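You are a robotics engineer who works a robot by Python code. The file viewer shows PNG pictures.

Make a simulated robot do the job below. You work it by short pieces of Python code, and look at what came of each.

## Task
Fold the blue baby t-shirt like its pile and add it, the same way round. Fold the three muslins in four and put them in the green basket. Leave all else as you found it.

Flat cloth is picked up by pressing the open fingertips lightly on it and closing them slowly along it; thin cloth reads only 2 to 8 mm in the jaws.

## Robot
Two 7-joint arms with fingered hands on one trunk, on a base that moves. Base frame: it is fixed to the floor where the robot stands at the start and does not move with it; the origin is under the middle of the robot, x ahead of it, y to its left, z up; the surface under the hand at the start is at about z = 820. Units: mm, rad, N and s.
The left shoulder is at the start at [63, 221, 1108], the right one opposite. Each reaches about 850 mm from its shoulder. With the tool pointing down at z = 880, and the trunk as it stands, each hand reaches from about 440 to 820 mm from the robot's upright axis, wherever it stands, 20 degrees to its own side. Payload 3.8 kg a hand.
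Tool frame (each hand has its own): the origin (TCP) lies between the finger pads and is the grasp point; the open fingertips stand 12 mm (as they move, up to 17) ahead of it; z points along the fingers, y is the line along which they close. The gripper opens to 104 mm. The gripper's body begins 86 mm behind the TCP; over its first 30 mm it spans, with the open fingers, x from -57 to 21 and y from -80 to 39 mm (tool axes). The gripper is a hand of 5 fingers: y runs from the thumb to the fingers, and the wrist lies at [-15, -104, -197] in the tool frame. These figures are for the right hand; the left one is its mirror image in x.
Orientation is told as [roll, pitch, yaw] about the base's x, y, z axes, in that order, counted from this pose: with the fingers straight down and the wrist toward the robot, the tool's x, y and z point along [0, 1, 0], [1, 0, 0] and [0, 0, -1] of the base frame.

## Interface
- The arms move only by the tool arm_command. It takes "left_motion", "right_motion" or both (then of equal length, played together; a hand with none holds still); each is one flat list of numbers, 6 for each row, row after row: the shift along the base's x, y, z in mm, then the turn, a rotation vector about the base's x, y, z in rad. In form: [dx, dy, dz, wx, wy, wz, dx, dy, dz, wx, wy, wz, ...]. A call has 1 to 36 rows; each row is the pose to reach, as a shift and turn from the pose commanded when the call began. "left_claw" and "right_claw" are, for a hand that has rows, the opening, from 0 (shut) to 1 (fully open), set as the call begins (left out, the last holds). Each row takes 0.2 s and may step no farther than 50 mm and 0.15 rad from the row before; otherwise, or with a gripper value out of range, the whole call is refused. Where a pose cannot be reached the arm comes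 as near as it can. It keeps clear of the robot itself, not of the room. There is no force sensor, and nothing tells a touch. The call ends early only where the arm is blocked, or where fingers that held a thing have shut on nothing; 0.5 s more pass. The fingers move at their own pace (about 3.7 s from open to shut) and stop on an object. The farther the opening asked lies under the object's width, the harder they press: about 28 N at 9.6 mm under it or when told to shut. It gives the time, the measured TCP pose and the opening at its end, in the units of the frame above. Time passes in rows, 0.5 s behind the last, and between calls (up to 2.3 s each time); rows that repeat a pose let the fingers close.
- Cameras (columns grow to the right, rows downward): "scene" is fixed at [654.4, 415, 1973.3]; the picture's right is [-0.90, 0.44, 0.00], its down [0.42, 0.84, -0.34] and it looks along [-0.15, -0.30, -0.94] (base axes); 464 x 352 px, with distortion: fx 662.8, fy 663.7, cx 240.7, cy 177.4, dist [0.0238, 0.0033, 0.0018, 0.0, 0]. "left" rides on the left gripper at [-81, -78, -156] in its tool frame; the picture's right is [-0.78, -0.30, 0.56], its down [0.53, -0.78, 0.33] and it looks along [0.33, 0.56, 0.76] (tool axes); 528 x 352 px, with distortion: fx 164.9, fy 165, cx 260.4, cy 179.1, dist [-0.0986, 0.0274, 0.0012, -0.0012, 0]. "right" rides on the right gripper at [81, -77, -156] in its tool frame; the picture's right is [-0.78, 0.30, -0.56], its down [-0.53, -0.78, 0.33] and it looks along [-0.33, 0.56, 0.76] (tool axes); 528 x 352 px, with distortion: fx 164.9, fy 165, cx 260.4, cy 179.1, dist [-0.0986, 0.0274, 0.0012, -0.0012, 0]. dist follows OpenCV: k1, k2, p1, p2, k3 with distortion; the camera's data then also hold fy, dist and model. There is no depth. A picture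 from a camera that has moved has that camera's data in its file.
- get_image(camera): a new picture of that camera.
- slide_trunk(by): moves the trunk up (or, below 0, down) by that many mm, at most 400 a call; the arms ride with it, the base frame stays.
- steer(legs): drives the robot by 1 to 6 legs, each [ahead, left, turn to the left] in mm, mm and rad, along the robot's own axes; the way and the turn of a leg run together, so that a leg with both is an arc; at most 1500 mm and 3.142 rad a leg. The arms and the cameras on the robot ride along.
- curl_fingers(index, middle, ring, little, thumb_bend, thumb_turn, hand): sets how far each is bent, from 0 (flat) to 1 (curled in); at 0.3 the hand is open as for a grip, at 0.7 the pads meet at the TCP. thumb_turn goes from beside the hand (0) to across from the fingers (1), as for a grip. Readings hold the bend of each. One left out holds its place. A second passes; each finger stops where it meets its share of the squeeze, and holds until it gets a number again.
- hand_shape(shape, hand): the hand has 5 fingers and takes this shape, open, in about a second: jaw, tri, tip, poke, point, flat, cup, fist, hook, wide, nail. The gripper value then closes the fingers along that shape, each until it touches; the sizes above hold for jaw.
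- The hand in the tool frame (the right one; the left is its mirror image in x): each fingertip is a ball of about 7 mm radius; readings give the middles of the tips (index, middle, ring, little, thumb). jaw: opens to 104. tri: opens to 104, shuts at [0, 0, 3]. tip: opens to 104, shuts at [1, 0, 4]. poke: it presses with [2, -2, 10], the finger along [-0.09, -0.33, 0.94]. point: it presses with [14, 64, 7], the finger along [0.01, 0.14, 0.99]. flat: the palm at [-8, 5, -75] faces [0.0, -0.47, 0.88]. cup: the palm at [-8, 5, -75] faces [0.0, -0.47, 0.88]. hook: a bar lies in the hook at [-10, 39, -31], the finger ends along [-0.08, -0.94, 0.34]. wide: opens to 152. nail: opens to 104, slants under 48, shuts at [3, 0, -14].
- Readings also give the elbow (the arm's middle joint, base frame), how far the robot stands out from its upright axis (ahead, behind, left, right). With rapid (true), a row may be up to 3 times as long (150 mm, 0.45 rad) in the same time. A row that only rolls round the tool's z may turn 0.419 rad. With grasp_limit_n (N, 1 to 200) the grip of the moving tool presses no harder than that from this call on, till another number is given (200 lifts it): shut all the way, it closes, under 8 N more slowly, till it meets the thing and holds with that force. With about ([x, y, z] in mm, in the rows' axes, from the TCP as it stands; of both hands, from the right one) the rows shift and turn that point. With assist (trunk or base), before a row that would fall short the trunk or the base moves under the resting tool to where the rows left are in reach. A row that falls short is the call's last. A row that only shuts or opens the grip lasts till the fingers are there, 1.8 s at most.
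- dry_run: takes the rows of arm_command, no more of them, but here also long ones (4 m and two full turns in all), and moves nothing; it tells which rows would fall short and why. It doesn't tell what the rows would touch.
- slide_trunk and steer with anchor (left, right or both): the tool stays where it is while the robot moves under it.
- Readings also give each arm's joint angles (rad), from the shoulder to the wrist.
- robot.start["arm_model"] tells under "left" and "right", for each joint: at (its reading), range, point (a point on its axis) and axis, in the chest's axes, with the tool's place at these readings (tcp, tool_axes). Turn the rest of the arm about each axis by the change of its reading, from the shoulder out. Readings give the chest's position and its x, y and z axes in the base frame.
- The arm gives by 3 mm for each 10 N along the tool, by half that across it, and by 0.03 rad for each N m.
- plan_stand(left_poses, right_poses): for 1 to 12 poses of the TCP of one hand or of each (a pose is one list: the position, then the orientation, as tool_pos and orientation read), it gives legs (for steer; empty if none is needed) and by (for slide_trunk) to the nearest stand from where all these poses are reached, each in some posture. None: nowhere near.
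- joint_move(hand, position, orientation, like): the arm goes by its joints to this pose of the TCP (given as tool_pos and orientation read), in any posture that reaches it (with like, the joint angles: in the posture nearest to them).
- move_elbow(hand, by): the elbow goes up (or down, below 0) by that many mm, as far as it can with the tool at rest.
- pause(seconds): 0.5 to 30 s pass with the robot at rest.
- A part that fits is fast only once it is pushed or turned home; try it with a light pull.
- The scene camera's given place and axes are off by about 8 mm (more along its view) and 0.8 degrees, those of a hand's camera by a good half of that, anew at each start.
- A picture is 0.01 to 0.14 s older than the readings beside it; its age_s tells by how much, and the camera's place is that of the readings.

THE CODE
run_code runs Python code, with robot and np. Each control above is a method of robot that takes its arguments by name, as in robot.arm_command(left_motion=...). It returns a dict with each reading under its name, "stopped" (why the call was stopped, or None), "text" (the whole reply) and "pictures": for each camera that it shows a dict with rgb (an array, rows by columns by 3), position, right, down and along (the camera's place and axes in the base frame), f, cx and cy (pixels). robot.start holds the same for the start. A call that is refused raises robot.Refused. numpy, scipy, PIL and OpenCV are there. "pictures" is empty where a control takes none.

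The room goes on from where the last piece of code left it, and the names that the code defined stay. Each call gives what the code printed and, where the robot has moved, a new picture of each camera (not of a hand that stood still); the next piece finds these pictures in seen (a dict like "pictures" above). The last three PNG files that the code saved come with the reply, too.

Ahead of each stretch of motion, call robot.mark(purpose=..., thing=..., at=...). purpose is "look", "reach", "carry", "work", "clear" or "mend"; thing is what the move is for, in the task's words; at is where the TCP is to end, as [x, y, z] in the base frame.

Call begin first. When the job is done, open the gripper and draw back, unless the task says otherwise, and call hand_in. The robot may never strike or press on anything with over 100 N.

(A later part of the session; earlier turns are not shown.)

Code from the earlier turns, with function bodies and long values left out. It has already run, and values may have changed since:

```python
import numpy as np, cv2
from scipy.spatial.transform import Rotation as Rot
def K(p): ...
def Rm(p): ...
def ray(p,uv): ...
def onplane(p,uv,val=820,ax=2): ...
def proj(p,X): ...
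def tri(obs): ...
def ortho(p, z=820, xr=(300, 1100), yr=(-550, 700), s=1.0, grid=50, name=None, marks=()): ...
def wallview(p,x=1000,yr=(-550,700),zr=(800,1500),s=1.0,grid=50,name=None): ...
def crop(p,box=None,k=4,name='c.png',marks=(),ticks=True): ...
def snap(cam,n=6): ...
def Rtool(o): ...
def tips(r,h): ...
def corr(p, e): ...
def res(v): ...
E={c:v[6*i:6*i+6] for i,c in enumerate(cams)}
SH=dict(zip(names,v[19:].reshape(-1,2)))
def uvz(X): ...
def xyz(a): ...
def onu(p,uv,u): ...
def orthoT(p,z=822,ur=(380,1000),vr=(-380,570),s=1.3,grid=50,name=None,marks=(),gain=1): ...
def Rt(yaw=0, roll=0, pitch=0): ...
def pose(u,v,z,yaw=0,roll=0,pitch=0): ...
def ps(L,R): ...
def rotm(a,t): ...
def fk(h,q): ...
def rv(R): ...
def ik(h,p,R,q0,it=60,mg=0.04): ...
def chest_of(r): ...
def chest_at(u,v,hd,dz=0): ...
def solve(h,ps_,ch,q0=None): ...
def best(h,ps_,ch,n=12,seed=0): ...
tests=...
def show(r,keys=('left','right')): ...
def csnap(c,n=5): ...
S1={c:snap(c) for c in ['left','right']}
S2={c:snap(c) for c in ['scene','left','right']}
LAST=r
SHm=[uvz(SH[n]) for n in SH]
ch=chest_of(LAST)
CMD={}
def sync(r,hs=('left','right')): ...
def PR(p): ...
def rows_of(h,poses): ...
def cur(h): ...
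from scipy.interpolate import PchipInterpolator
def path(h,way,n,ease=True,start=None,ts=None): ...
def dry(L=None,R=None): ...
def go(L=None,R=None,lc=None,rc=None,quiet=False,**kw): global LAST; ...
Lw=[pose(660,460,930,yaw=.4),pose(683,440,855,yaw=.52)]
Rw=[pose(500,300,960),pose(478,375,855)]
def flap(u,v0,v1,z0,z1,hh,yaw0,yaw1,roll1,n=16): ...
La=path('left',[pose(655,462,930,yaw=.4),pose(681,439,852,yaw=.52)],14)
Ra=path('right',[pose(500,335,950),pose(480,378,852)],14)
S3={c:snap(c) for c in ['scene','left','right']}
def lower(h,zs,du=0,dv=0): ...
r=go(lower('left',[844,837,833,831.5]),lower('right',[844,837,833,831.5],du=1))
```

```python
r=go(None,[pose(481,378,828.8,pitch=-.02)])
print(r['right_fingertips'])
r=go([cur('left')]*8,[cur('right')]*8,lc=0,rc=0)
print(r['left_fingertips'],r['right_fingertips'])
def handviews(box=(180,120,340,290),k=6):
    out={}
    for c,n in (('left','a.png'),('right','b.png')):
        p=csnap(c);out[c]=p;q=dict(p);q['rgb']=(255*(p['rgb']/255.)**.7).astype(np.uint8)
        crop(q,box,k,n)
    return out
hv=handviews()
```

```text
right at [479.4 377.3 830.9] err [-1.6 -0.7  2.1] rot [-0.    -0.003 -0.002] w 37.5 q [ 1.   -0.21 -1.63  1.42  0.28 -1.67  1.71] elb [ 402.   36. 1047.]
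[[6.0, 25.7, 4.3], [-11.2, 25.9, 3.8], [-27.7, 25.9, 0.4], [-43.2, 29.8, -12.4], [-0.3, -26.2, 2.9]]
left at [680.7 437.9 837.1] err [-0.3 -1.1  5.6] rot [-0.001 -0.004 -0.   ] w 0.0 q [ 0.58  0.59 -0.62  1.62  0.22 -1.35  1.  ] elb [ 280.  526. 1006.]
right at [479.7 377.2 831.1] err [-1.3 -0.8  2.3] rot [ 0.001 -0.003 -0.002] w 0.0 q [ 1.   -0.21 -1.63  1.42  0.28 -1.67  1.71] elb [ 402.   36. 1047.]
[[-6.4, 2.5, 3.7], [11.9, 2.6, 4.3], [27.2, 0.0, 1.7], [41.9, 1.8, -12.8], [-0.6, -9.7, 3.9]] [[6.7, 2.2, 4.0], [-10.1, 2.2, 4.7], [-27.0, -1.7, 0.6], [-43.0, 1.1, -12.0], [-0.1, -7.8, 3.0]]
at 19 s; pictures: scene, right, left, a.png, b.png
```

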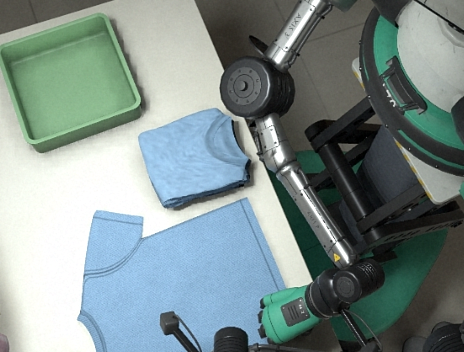

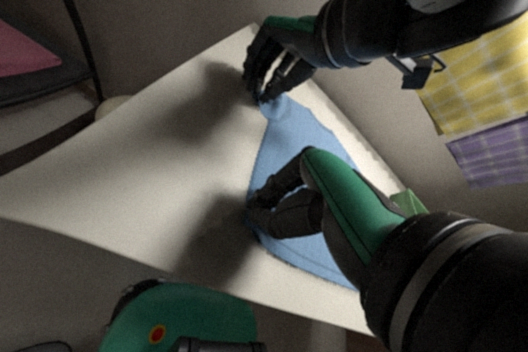

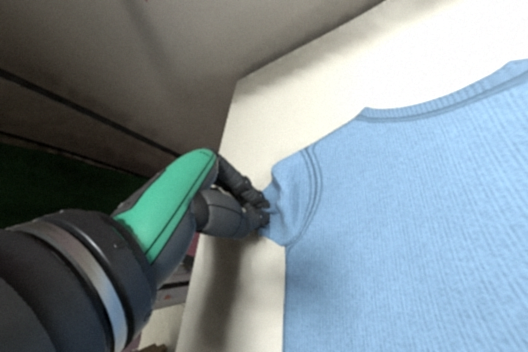

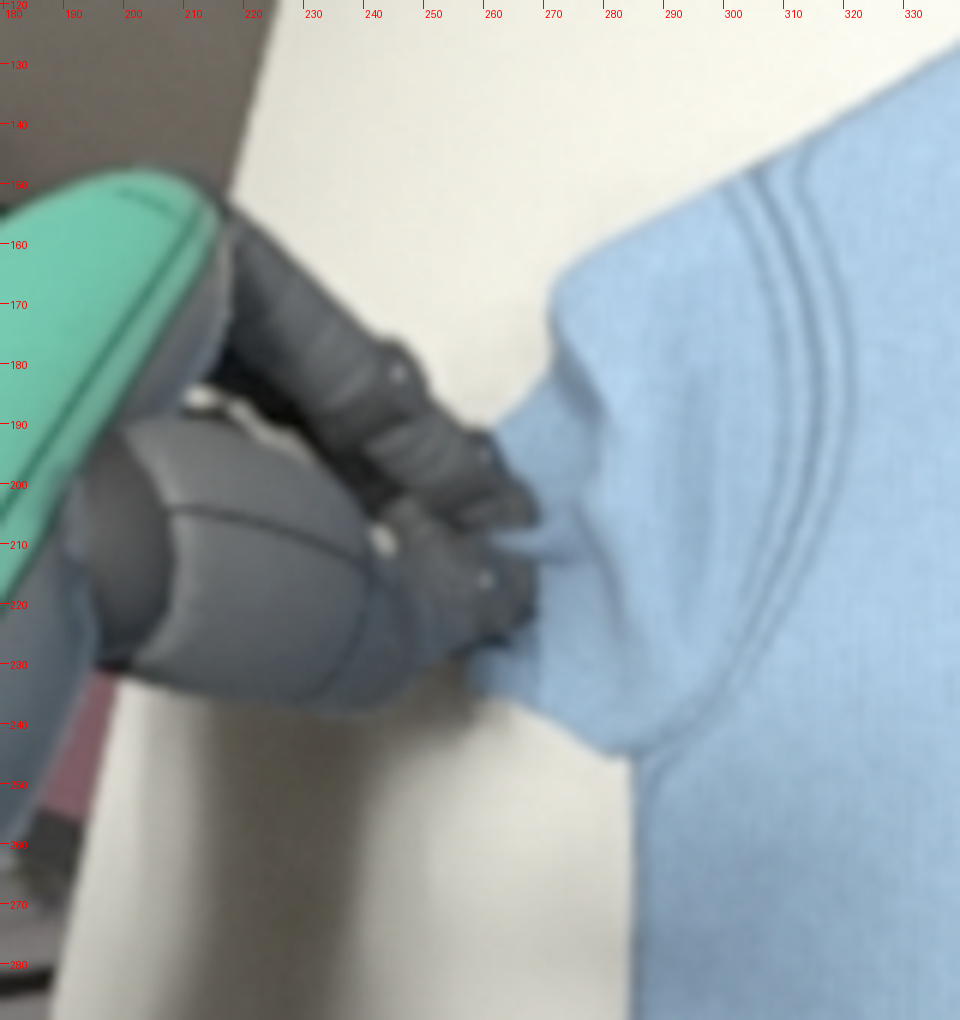

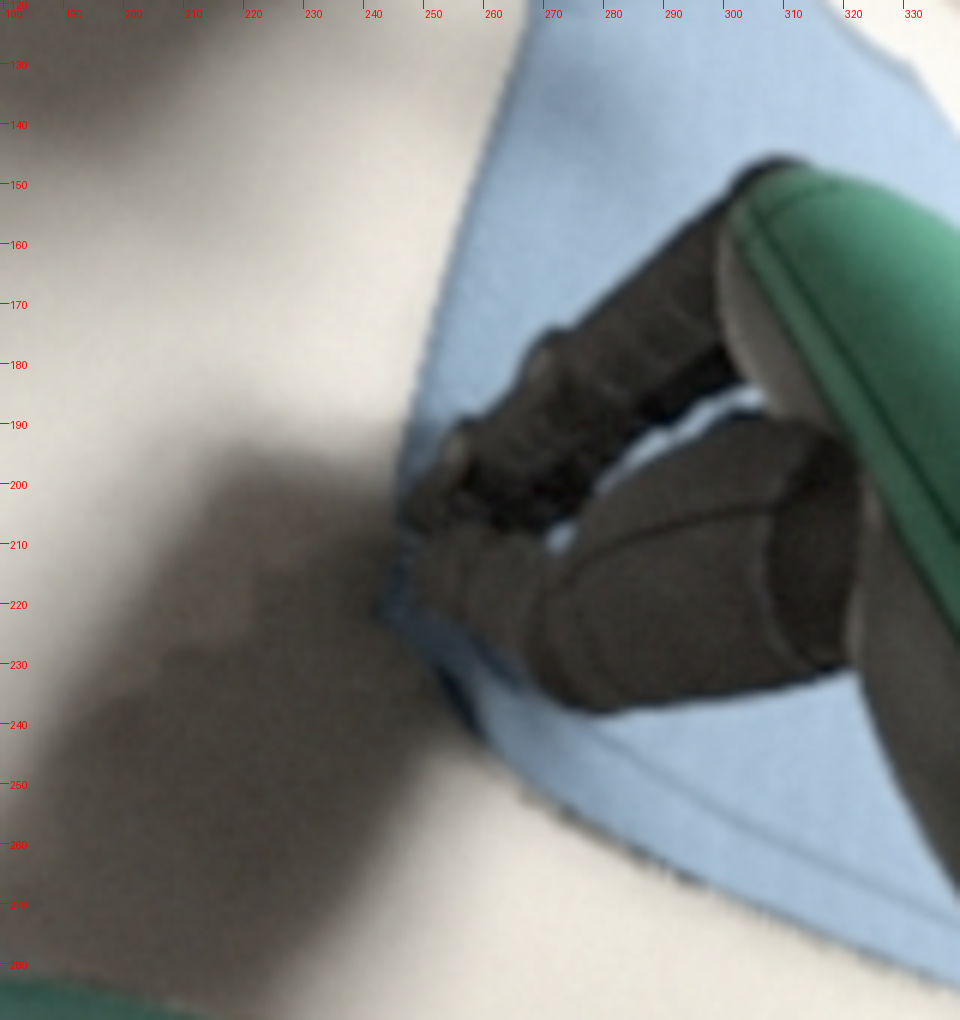

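```python
sc=csnap('scene')
orthoT(sc,z=823,ur=(380,900),vr=(-60,520),s=1.8,name='a.png',marks=SHm,grid=25)
orthoT(hv['left'],z=823,ur=(380,900),vr=(-60,520),s=1.8,name='b.png',marks=SHm,grid=25)
orthoT(hv['right'],z=823,ur=(380,900),vr=(-60,520),s=1.8,name='c.png',marks=SHm,grid=25,gain=1.5)
```

```text
at 23 s; pictures: a.png, b.png, c.png
```

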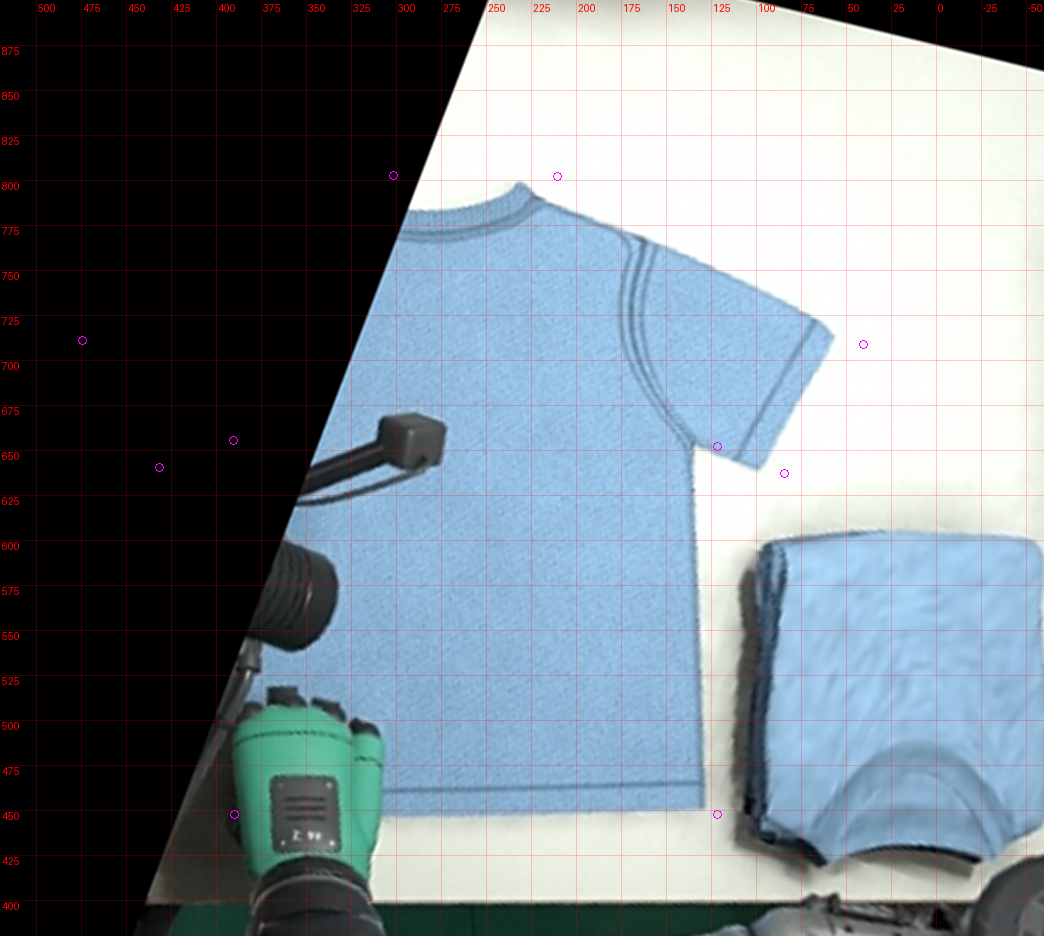

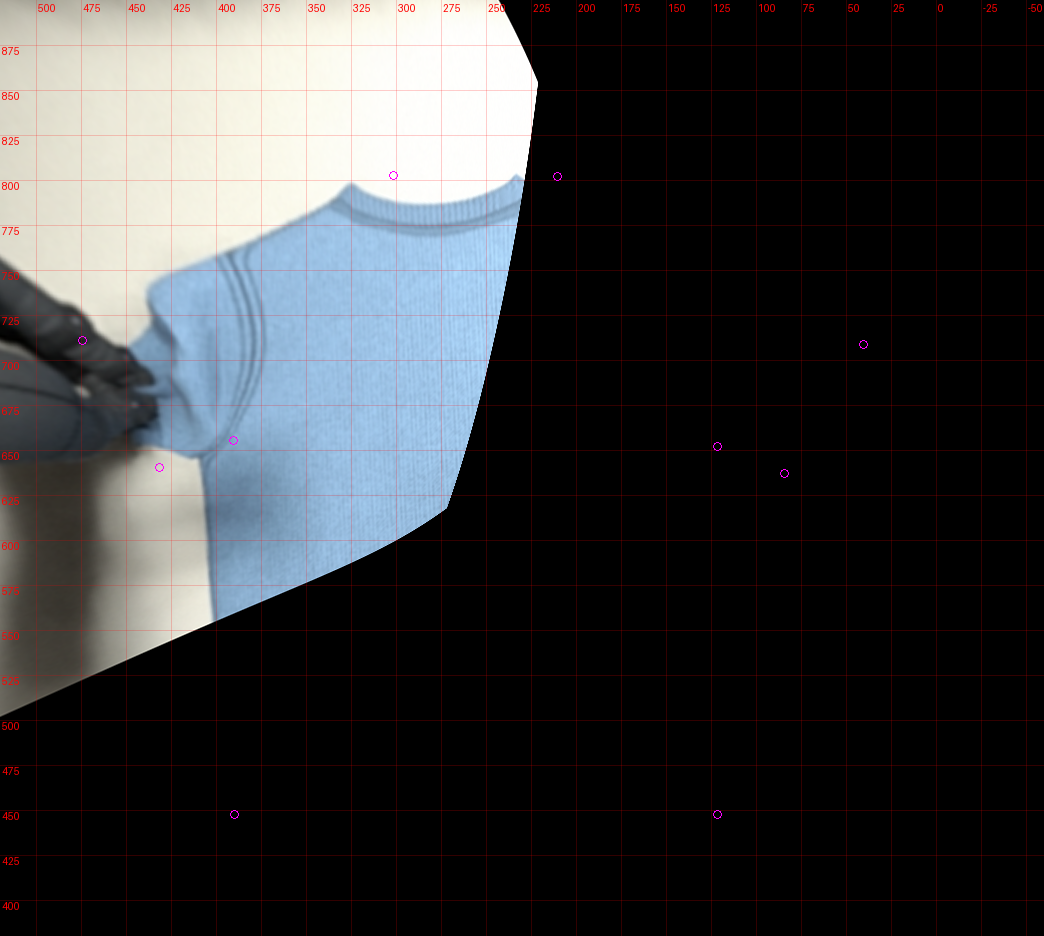

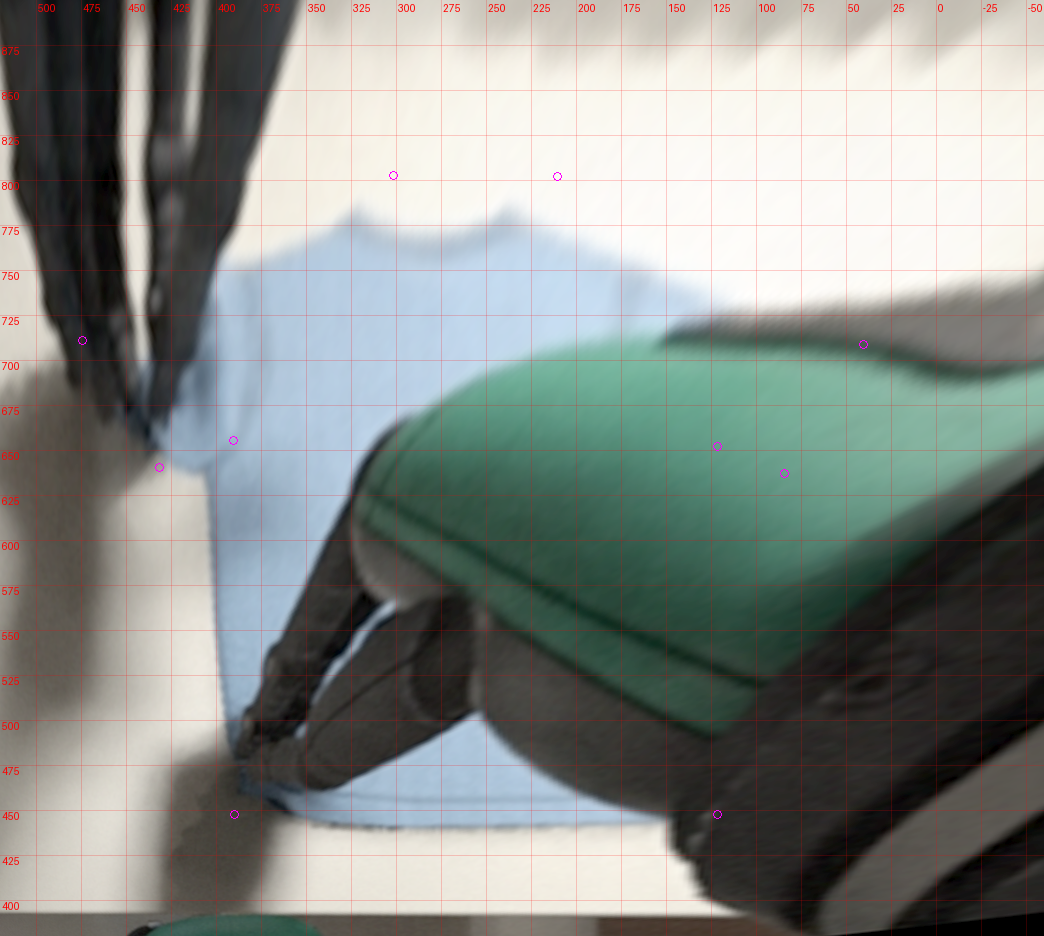

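```python
def arc(p0,p1,hh,n=16,o0=(0,0,0),o1=(0,0,0)):
    p0=np.array(p0,float);p1=np.array(p1,float);o0=np.array(o0,float);o1=np.array(o1,float);o=[]
    for i in range(1,n+1):
        t=i/n;t=0.45*t+0.55*(1-np.cos(np.pi*t))/2;a=np.pi*t;s=(1-np.cos(a))/2
        q=p0+(p1-p0)*s;q[2]=p0[2]+(p1[2]-p0[2])*t+hh*np.sin(a)
        o.append(pose(*q,*(o0+(o1-o0)*t)))
    return o
LF=arc((681,438,837),(688,248,850),82,18,(.52,0,0),(-.45,.35,0))
RF=arc((480,377,831),(482,298,846),34,18,(0,0,-.02),(0,.4,0))
robot.mark(purpose='work',thing='blue baby t-shirt, fold the left side in',at=LF[-1][:3])
r=go(LF[:9],RF[:9])
hv=handviews((130,60,400,330),4)
```

```text
left at [683.5 343.1 927.1] err [-1.   0.1  1.6] rot [ 0.001 -0.001 -0.005] w 0.0 q [ 0.79  0.52 -0.77  1.76  0.34 -1.5   0.62] elb [ 326.  511. 1032.]
right at [480.4 337.7 873.9] err [-0.6  0.2  1.4] rot [-0.006 -0.004 -0.004] w 0.0 q [ 1.    0.06 -1.54  1.81  0.25 -1.66  1.78] elb [ 421.  -41. 1039.]
at 29 s; pictures: scene, right, left, a.png, b.png
```

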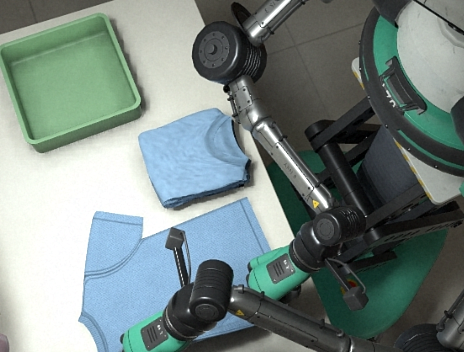

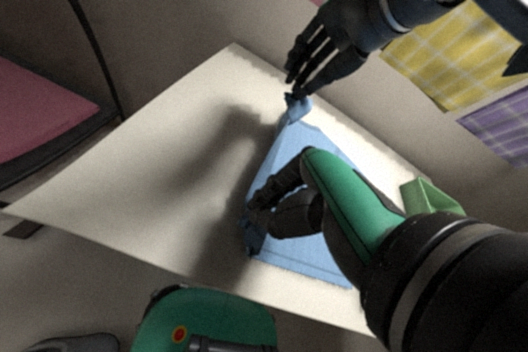

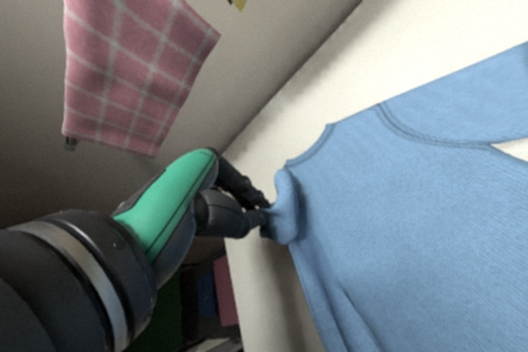

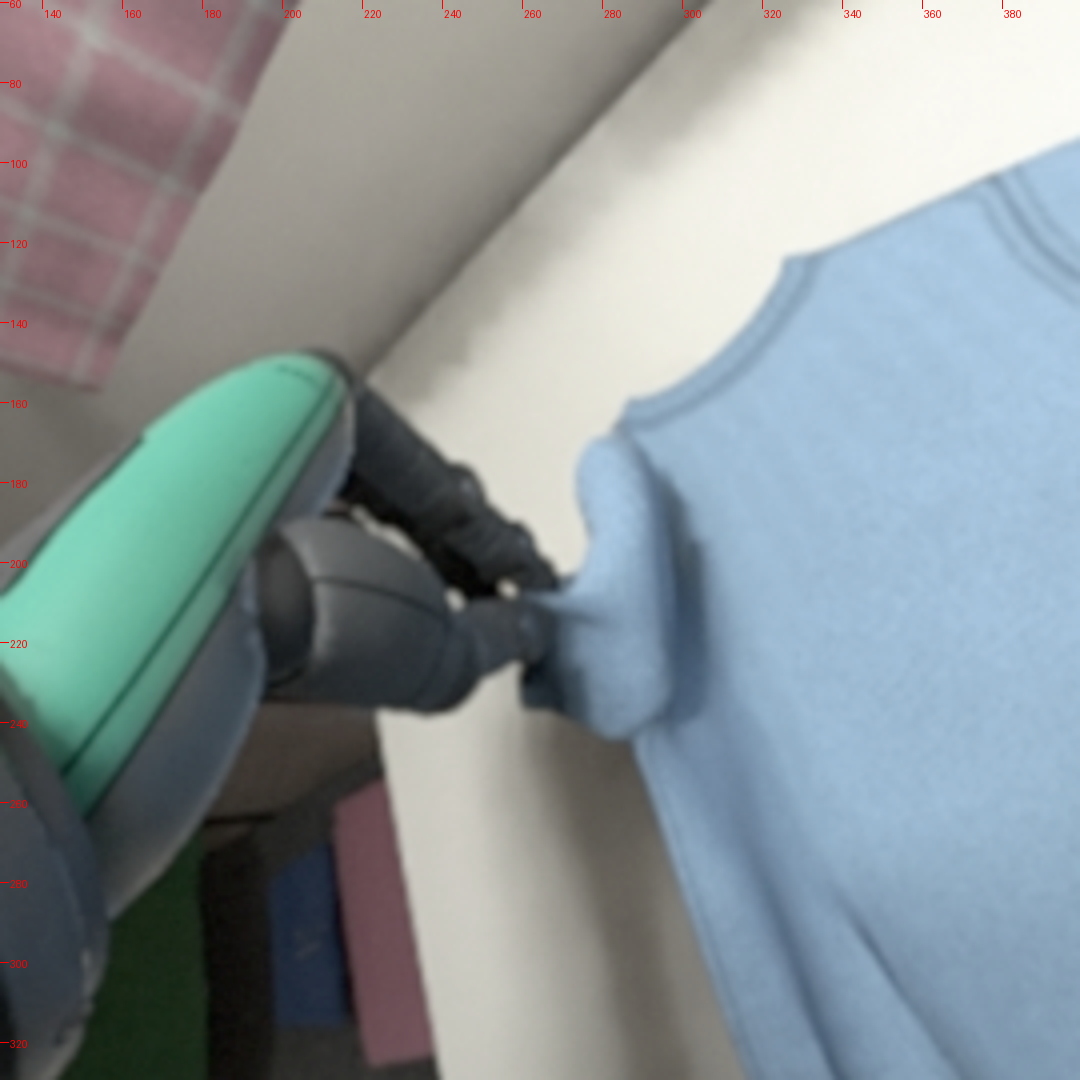

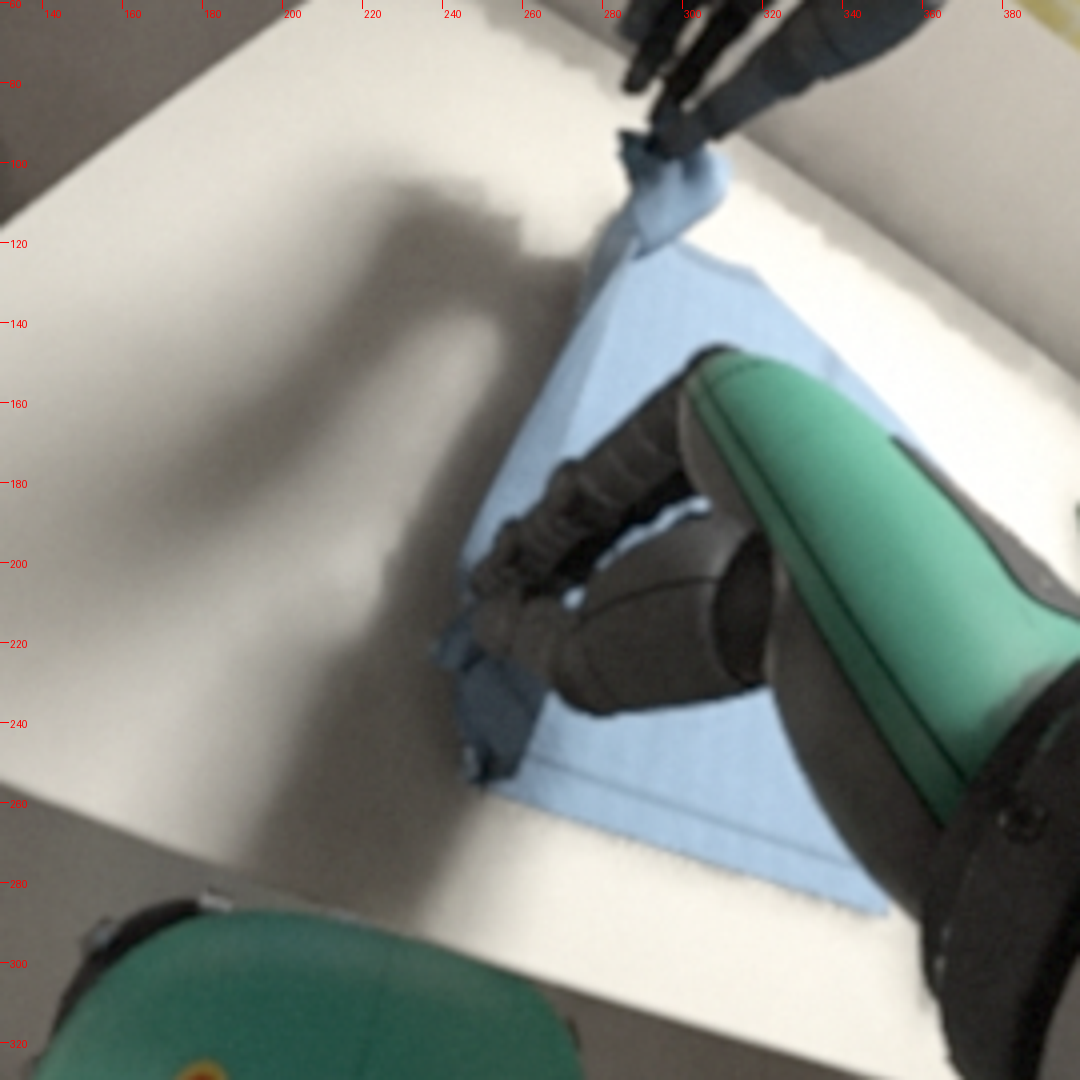

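```python
L2=path('left',[pose(686,290,910,yaw=-.17,roll=.4),pose(688,255,872,yaw=-.33,roll=.57),pose(688,246,846,yaw=-.4,roll=.62)],10)
R2=path('right',[pose(481,317,868,roll=.35),pose(482,302,855,roll=.5),pose(482,297,846,roll=.55)],10)
d=dry(L2,R2)
if 'every row' in d['text']:
    r=go(L2,R2)
    hv=handviews((130,60,400,330),4)
    sc=csnap('scene');orthoT(sc,z=825,ur=(380,900),vr=(-60,520),s=1.8,name='c.png',grid=25)
```

```text
every row is in reach
left fingertips at the last pose, as now bent (base frame): [[707.0, 179.0, 841.0], [714.0, 191.0, 851.0], [719.0, 202.0, 861.0], [727.0, 204.0, 880.0], [699.0, 188.0, 846.0]]
right fingertips at the last pose, as now bent (base frame): [[509.0, 259.0, 847.0], [508.0, 245.0, 838.0], [504.0, 229.0, 832.0], [504.0, 209.0, 835.0], [499.0, 254.0, 845.0]]
left at [687.2 245.9 847.5] err [-0.8 -0.1  1.5] rot [ 0.    -0.007 -0.003] w 0.0 q [ 0.93  0.21 -1.13  1.38  0.18 -1.5   0.31] elb [ 374.  420. 1034.]
right at [481.4 296.7 847.2] err [-0.6 -0.3  1.2] rot [-0.006  0.001 -0.   ] w 0.0 q [ 0.86  0.42 -1.57  2.03  0.04 -1.25  1.99] elb [ 393. -148. 1018.]
at 33 s; pictures: scene, right, left, a.png, b.png, c.png
```

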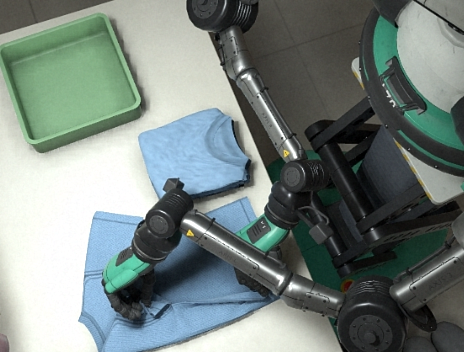

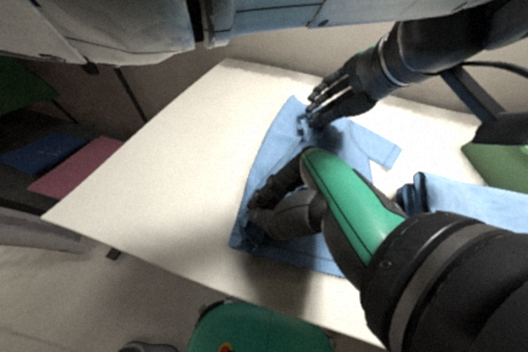

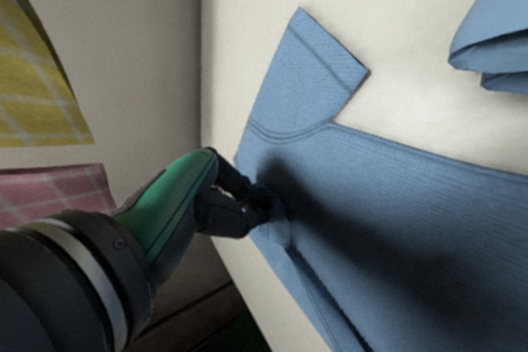

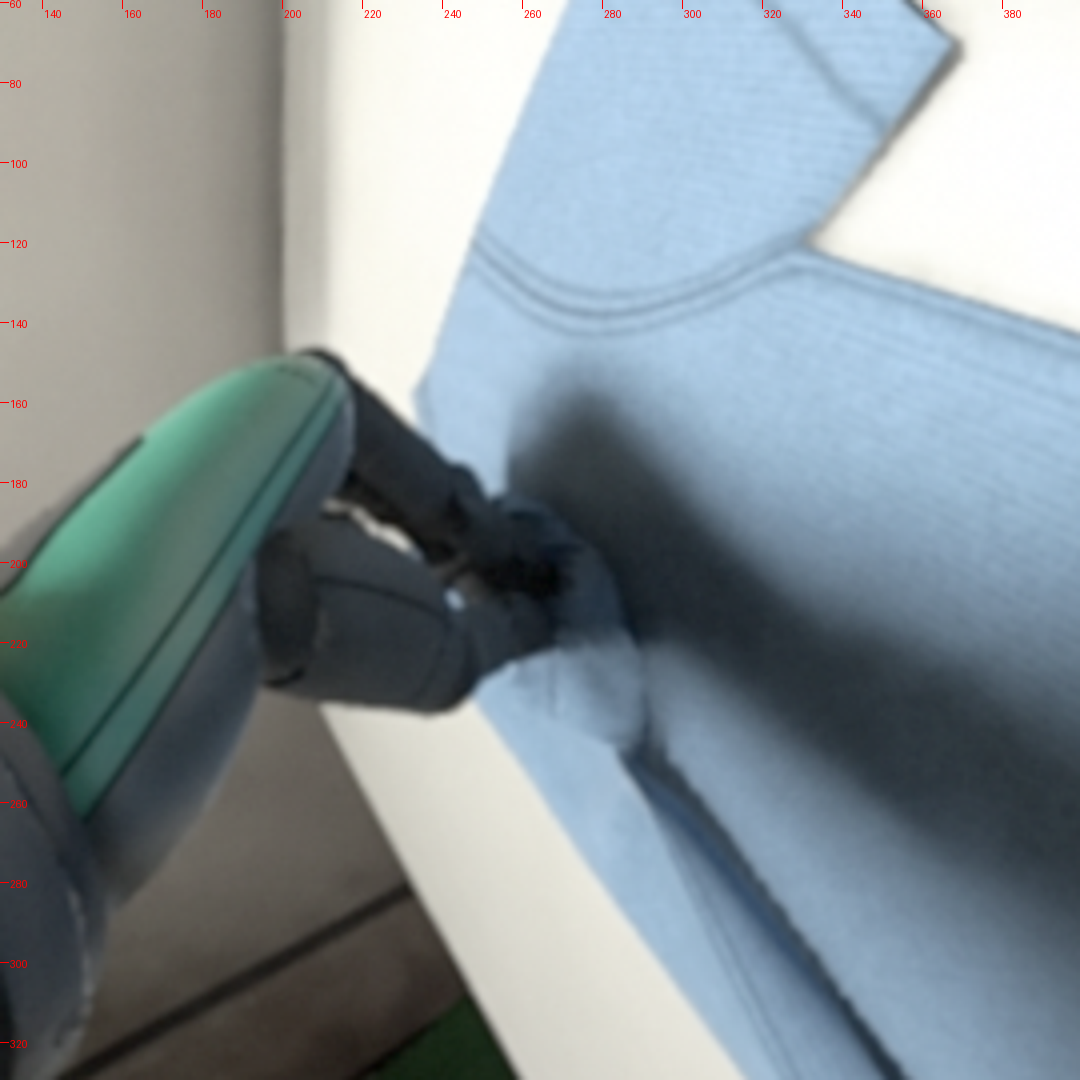

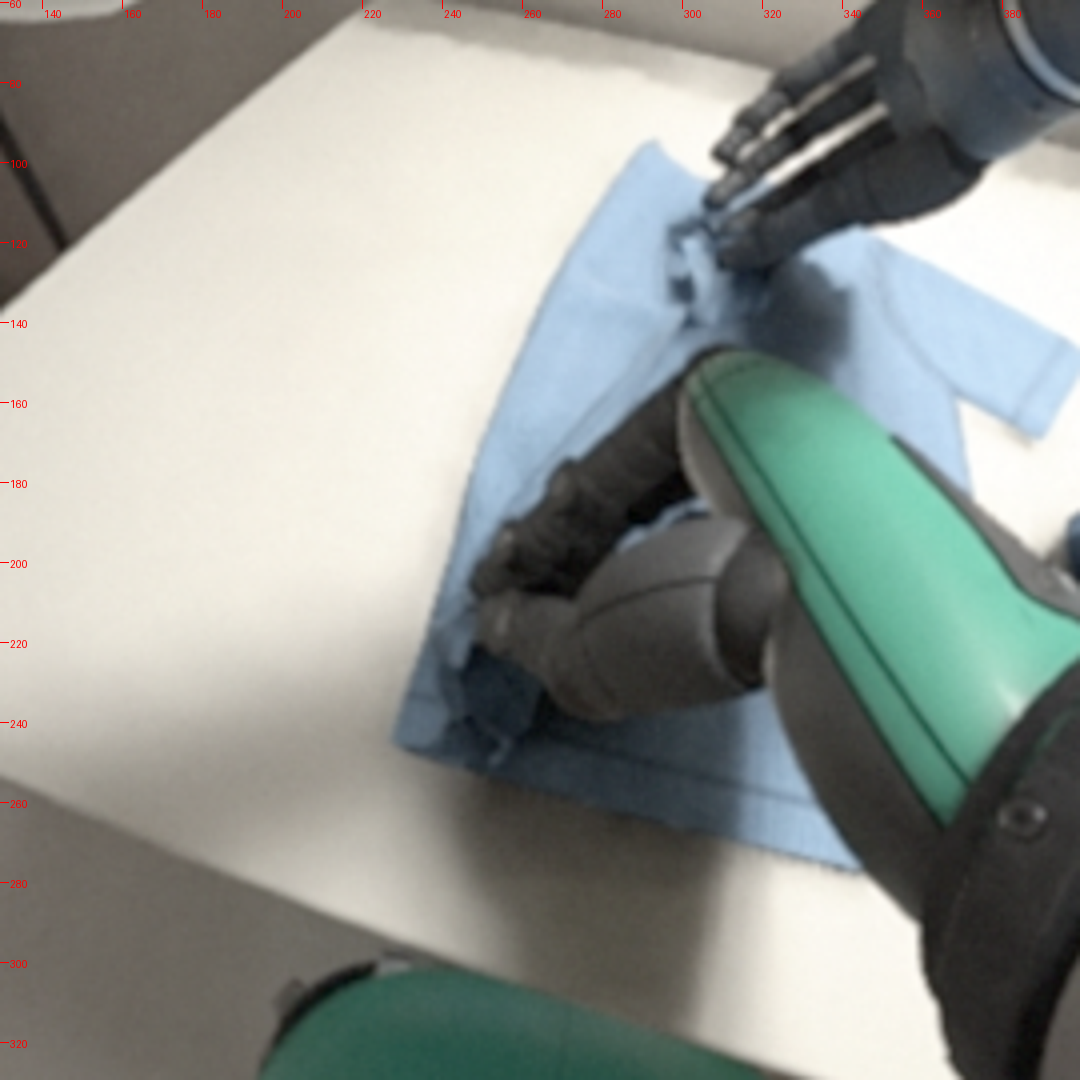

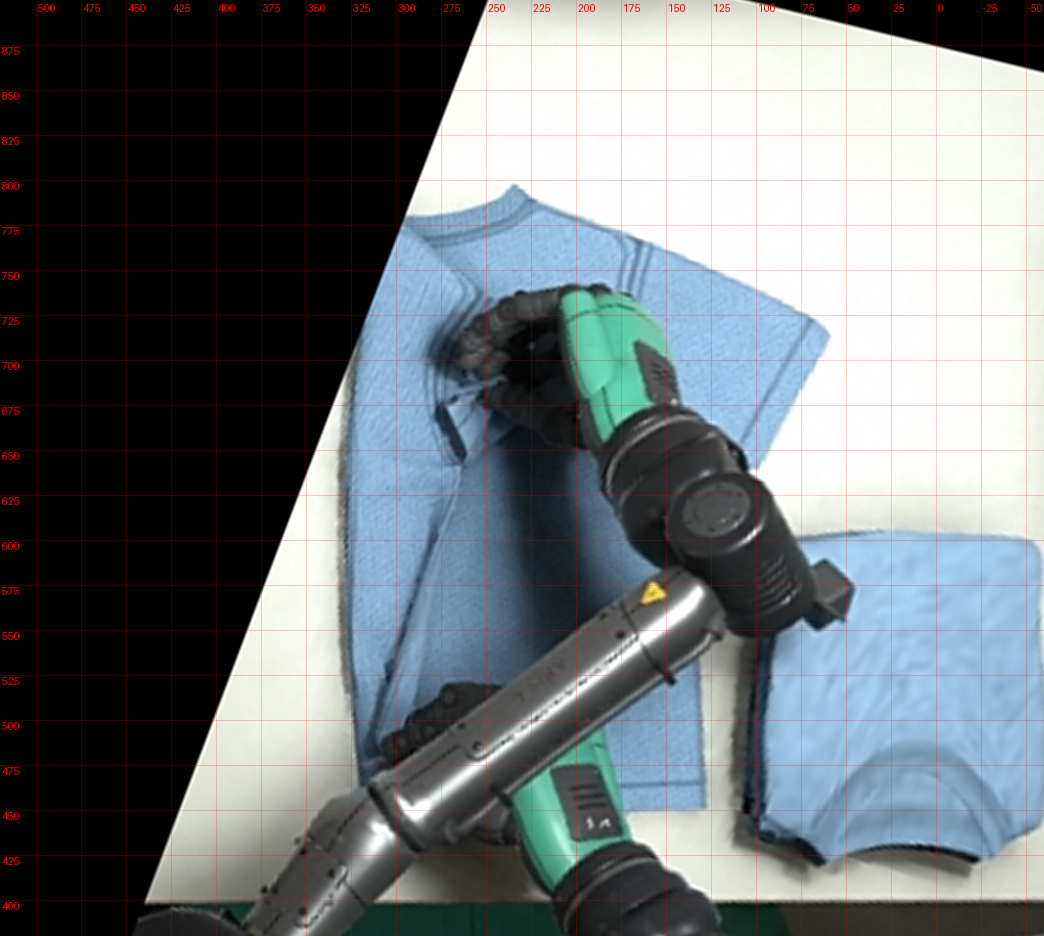

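```python
L2=path('left',[pose(688,268,872,yaw=-.36,roll=.66),pose(688,286,854,yaw=-.3,roll=.72)],6)
R2=path('right',[pose(480,314,860,roll=.6),pose(478,326,850,roll=.68)],6)
d=dry(L2,R2)
if 'every row' in d['text']:
    r=go(L2,R2)
    hv=handviews((130,60,400,330),4)
    sc=csnap('scene');orthoT(sc,z=825,ur=(380,900),vr=(-60,520),s=1.8,name='c.png',grid=25)
```

```text
every row is in reach
left fingertips at the last pose, as now bent (base frame): [[712.0, 219.0, 848.0], [717.0, 231.0, 860.0], [721.0, 241.0, 872.0], [727.0, 242.0, 891.0], [703.0, 227.0, 854.0]]
right fingertips at the last pose, as now bent (base frame): [[508.0, 288.0, 853.0], [507.0, 276.0, 841.0], [503.0, 260.0, 834.0], [503.0, 240.0, 834.0], [498.0, 283.0, 849.0]]
left at [687.4 286.4 855.9] err [-0.6  0.4  1.9] rot [ 0.002 -0.007 -0.005] w 0.0 q [ 0.94  0.27 -1.18  1.43  0.1  -1.56  0.37] elb [ 373.  437. 1037.]
right at [477.4 325.9 850.7] err [-0.6 -0.1  0.7] rot [-0.005 -0.003 -0.   ] w 0.0 q [ 0.82  0.38 -1.56  1.98 -0.05 -1.14  2.08] elb [ 386. -138. 1008.]
at 36 s; pictures: scene, right, left, a.png, b.png, c.png
```

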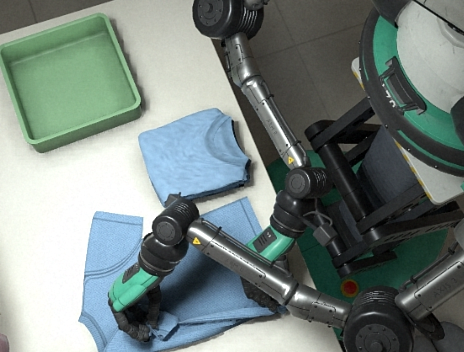

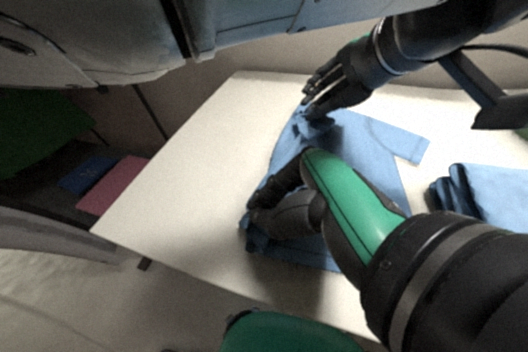

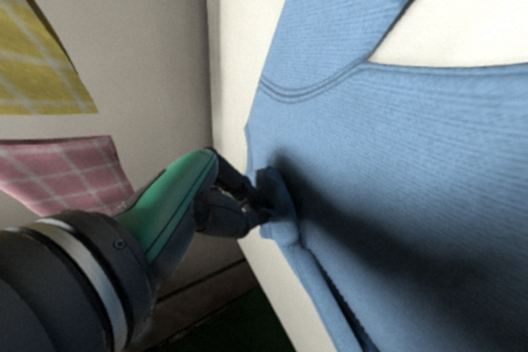

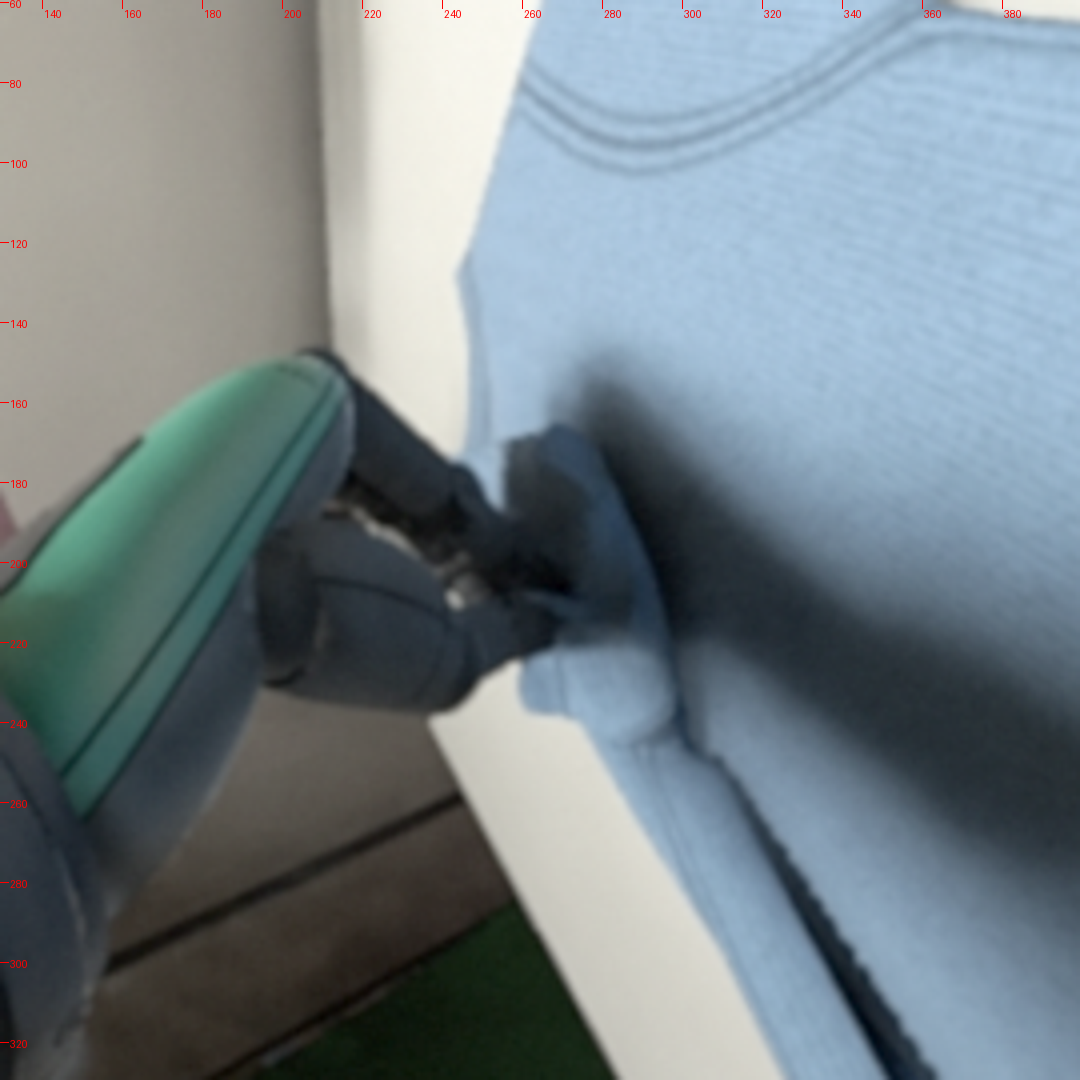

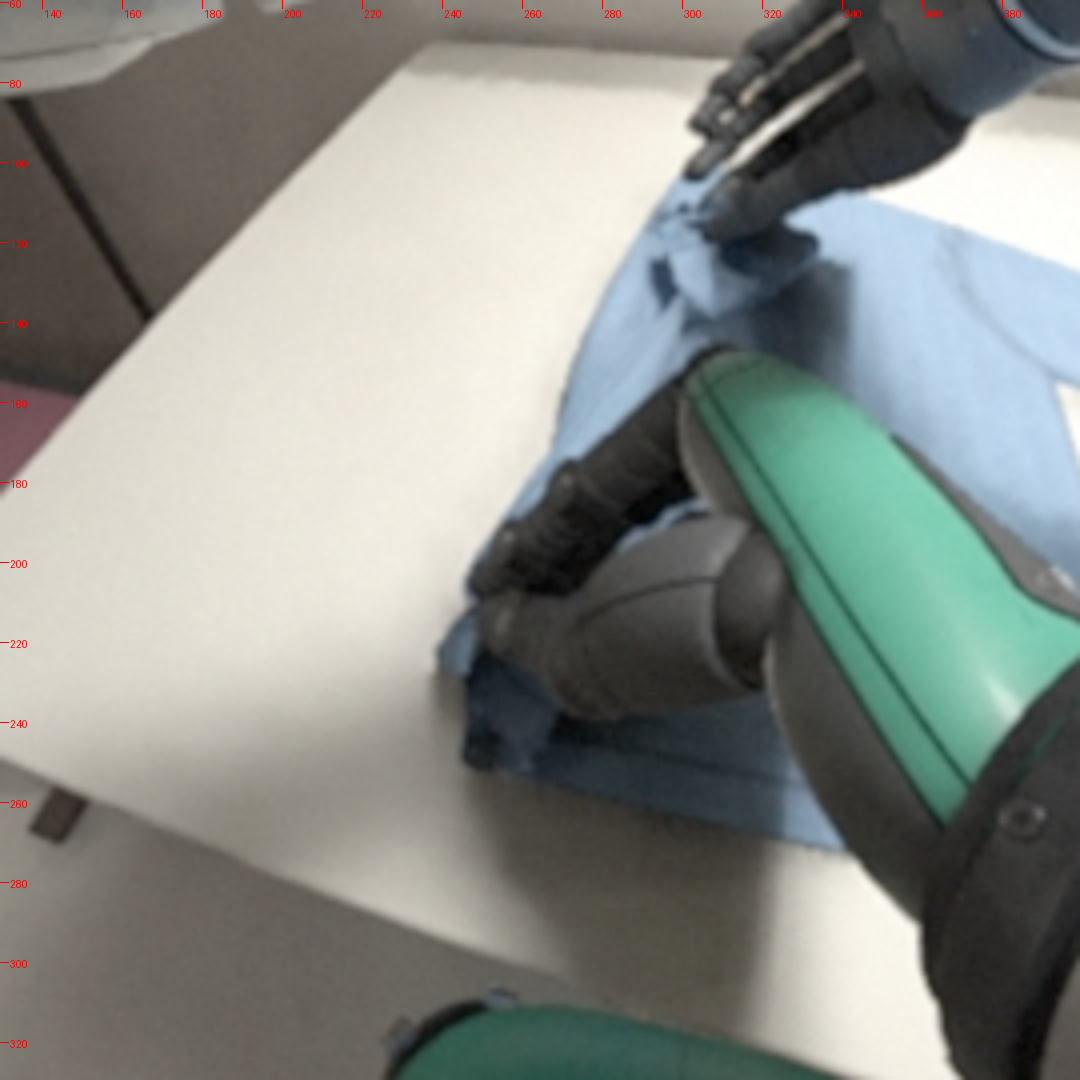

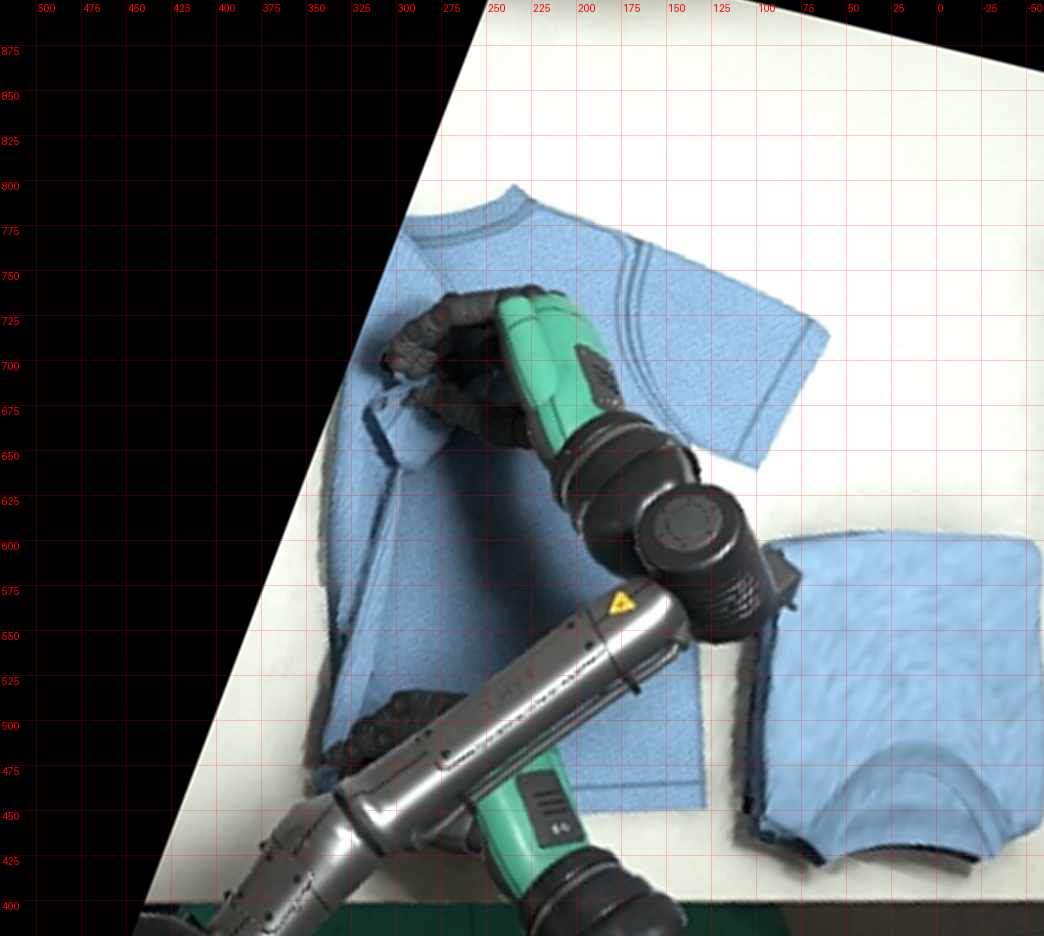

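```python
robot.mark(purpose='mend',thing='blue baby t-shirt, left fold line',at=[float(a) for a in xyz([700,278,864])])
L2=path('left',[pose(694,322,900,yaw=-.25,roll=.65),pose(697,345,922,yaw=-.2,roll=.6)],6)
R2=path('right',[pose(480,338,864,roll=.62),pose(482,348,870,roll=.6)],6)
L3=path('left',[pose(700,312,905,yaw=-.35,roll=.8),pose(700,280,866,yaw=-.45,roll=.95)],8,start=L2[-1])
R3=path('right',[pose(483,328,867,roll=.7),pose(483,312,854,roll=.75)],8,start=R2[-1])
def campos(h,p): return uvz(np.array(p[:3])+Rtool(p[3:])@np.array([-81 if h=='left' else 81,-78,-156]))
print(campos('left',L3[-1]))
d=dry(L2+L3,R2+R3)
if 'every row' in d['text']:
    r=go(L2+L3,R2+R3)
    hv=handviews((130,60,400,330),4)
    sc=csnap('scene');orthoT(sc,z=825,ur=(380,900),vr=(-60,520),s=1.8,name='c.png',grid=25)
```

```text
[594.533 130.416 925.012]
every row is in reach
left fingertips at the last pose, as now bent (base frame): [[722.0, 214.0, 860.0], [729.0, 222.0, 873.0], [735.0, 228.0, 887.0], [743.0, 224.0, 905.0], [715.0, 221.0, 869.0]]
right fingertips at the last pose, as now bent (base frame): [[512.0, 274.0, 857.0], [511.0, 262.0, 845.0], [506.0, 247.0, 836.0], [506.0, 227.0, 835.0], [501.0, 268.0, 852.0]]
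left at [699.6 281.  867.8] err [-0.4  1.   1.8] rot [ 0.001 -0.004 -0.007] w 0.0 q [ 1.04  0.14 -1.27  1.24  0.12 -1.62  0.17] elb [ 394.  402. 1056.]
right at [482.2 311.8 854.8] err [-0.8 -0.2  0.8] rot [-0.01  -0.003 -0.002] w 0.0 q [ 0.79  0.46 -1.54  2.02 -0.09 -1.06  2.12] elb [ 378. -161. 1009.]
at 49 s; pictures: scene, right, left, a.png, b.png, c.png
```

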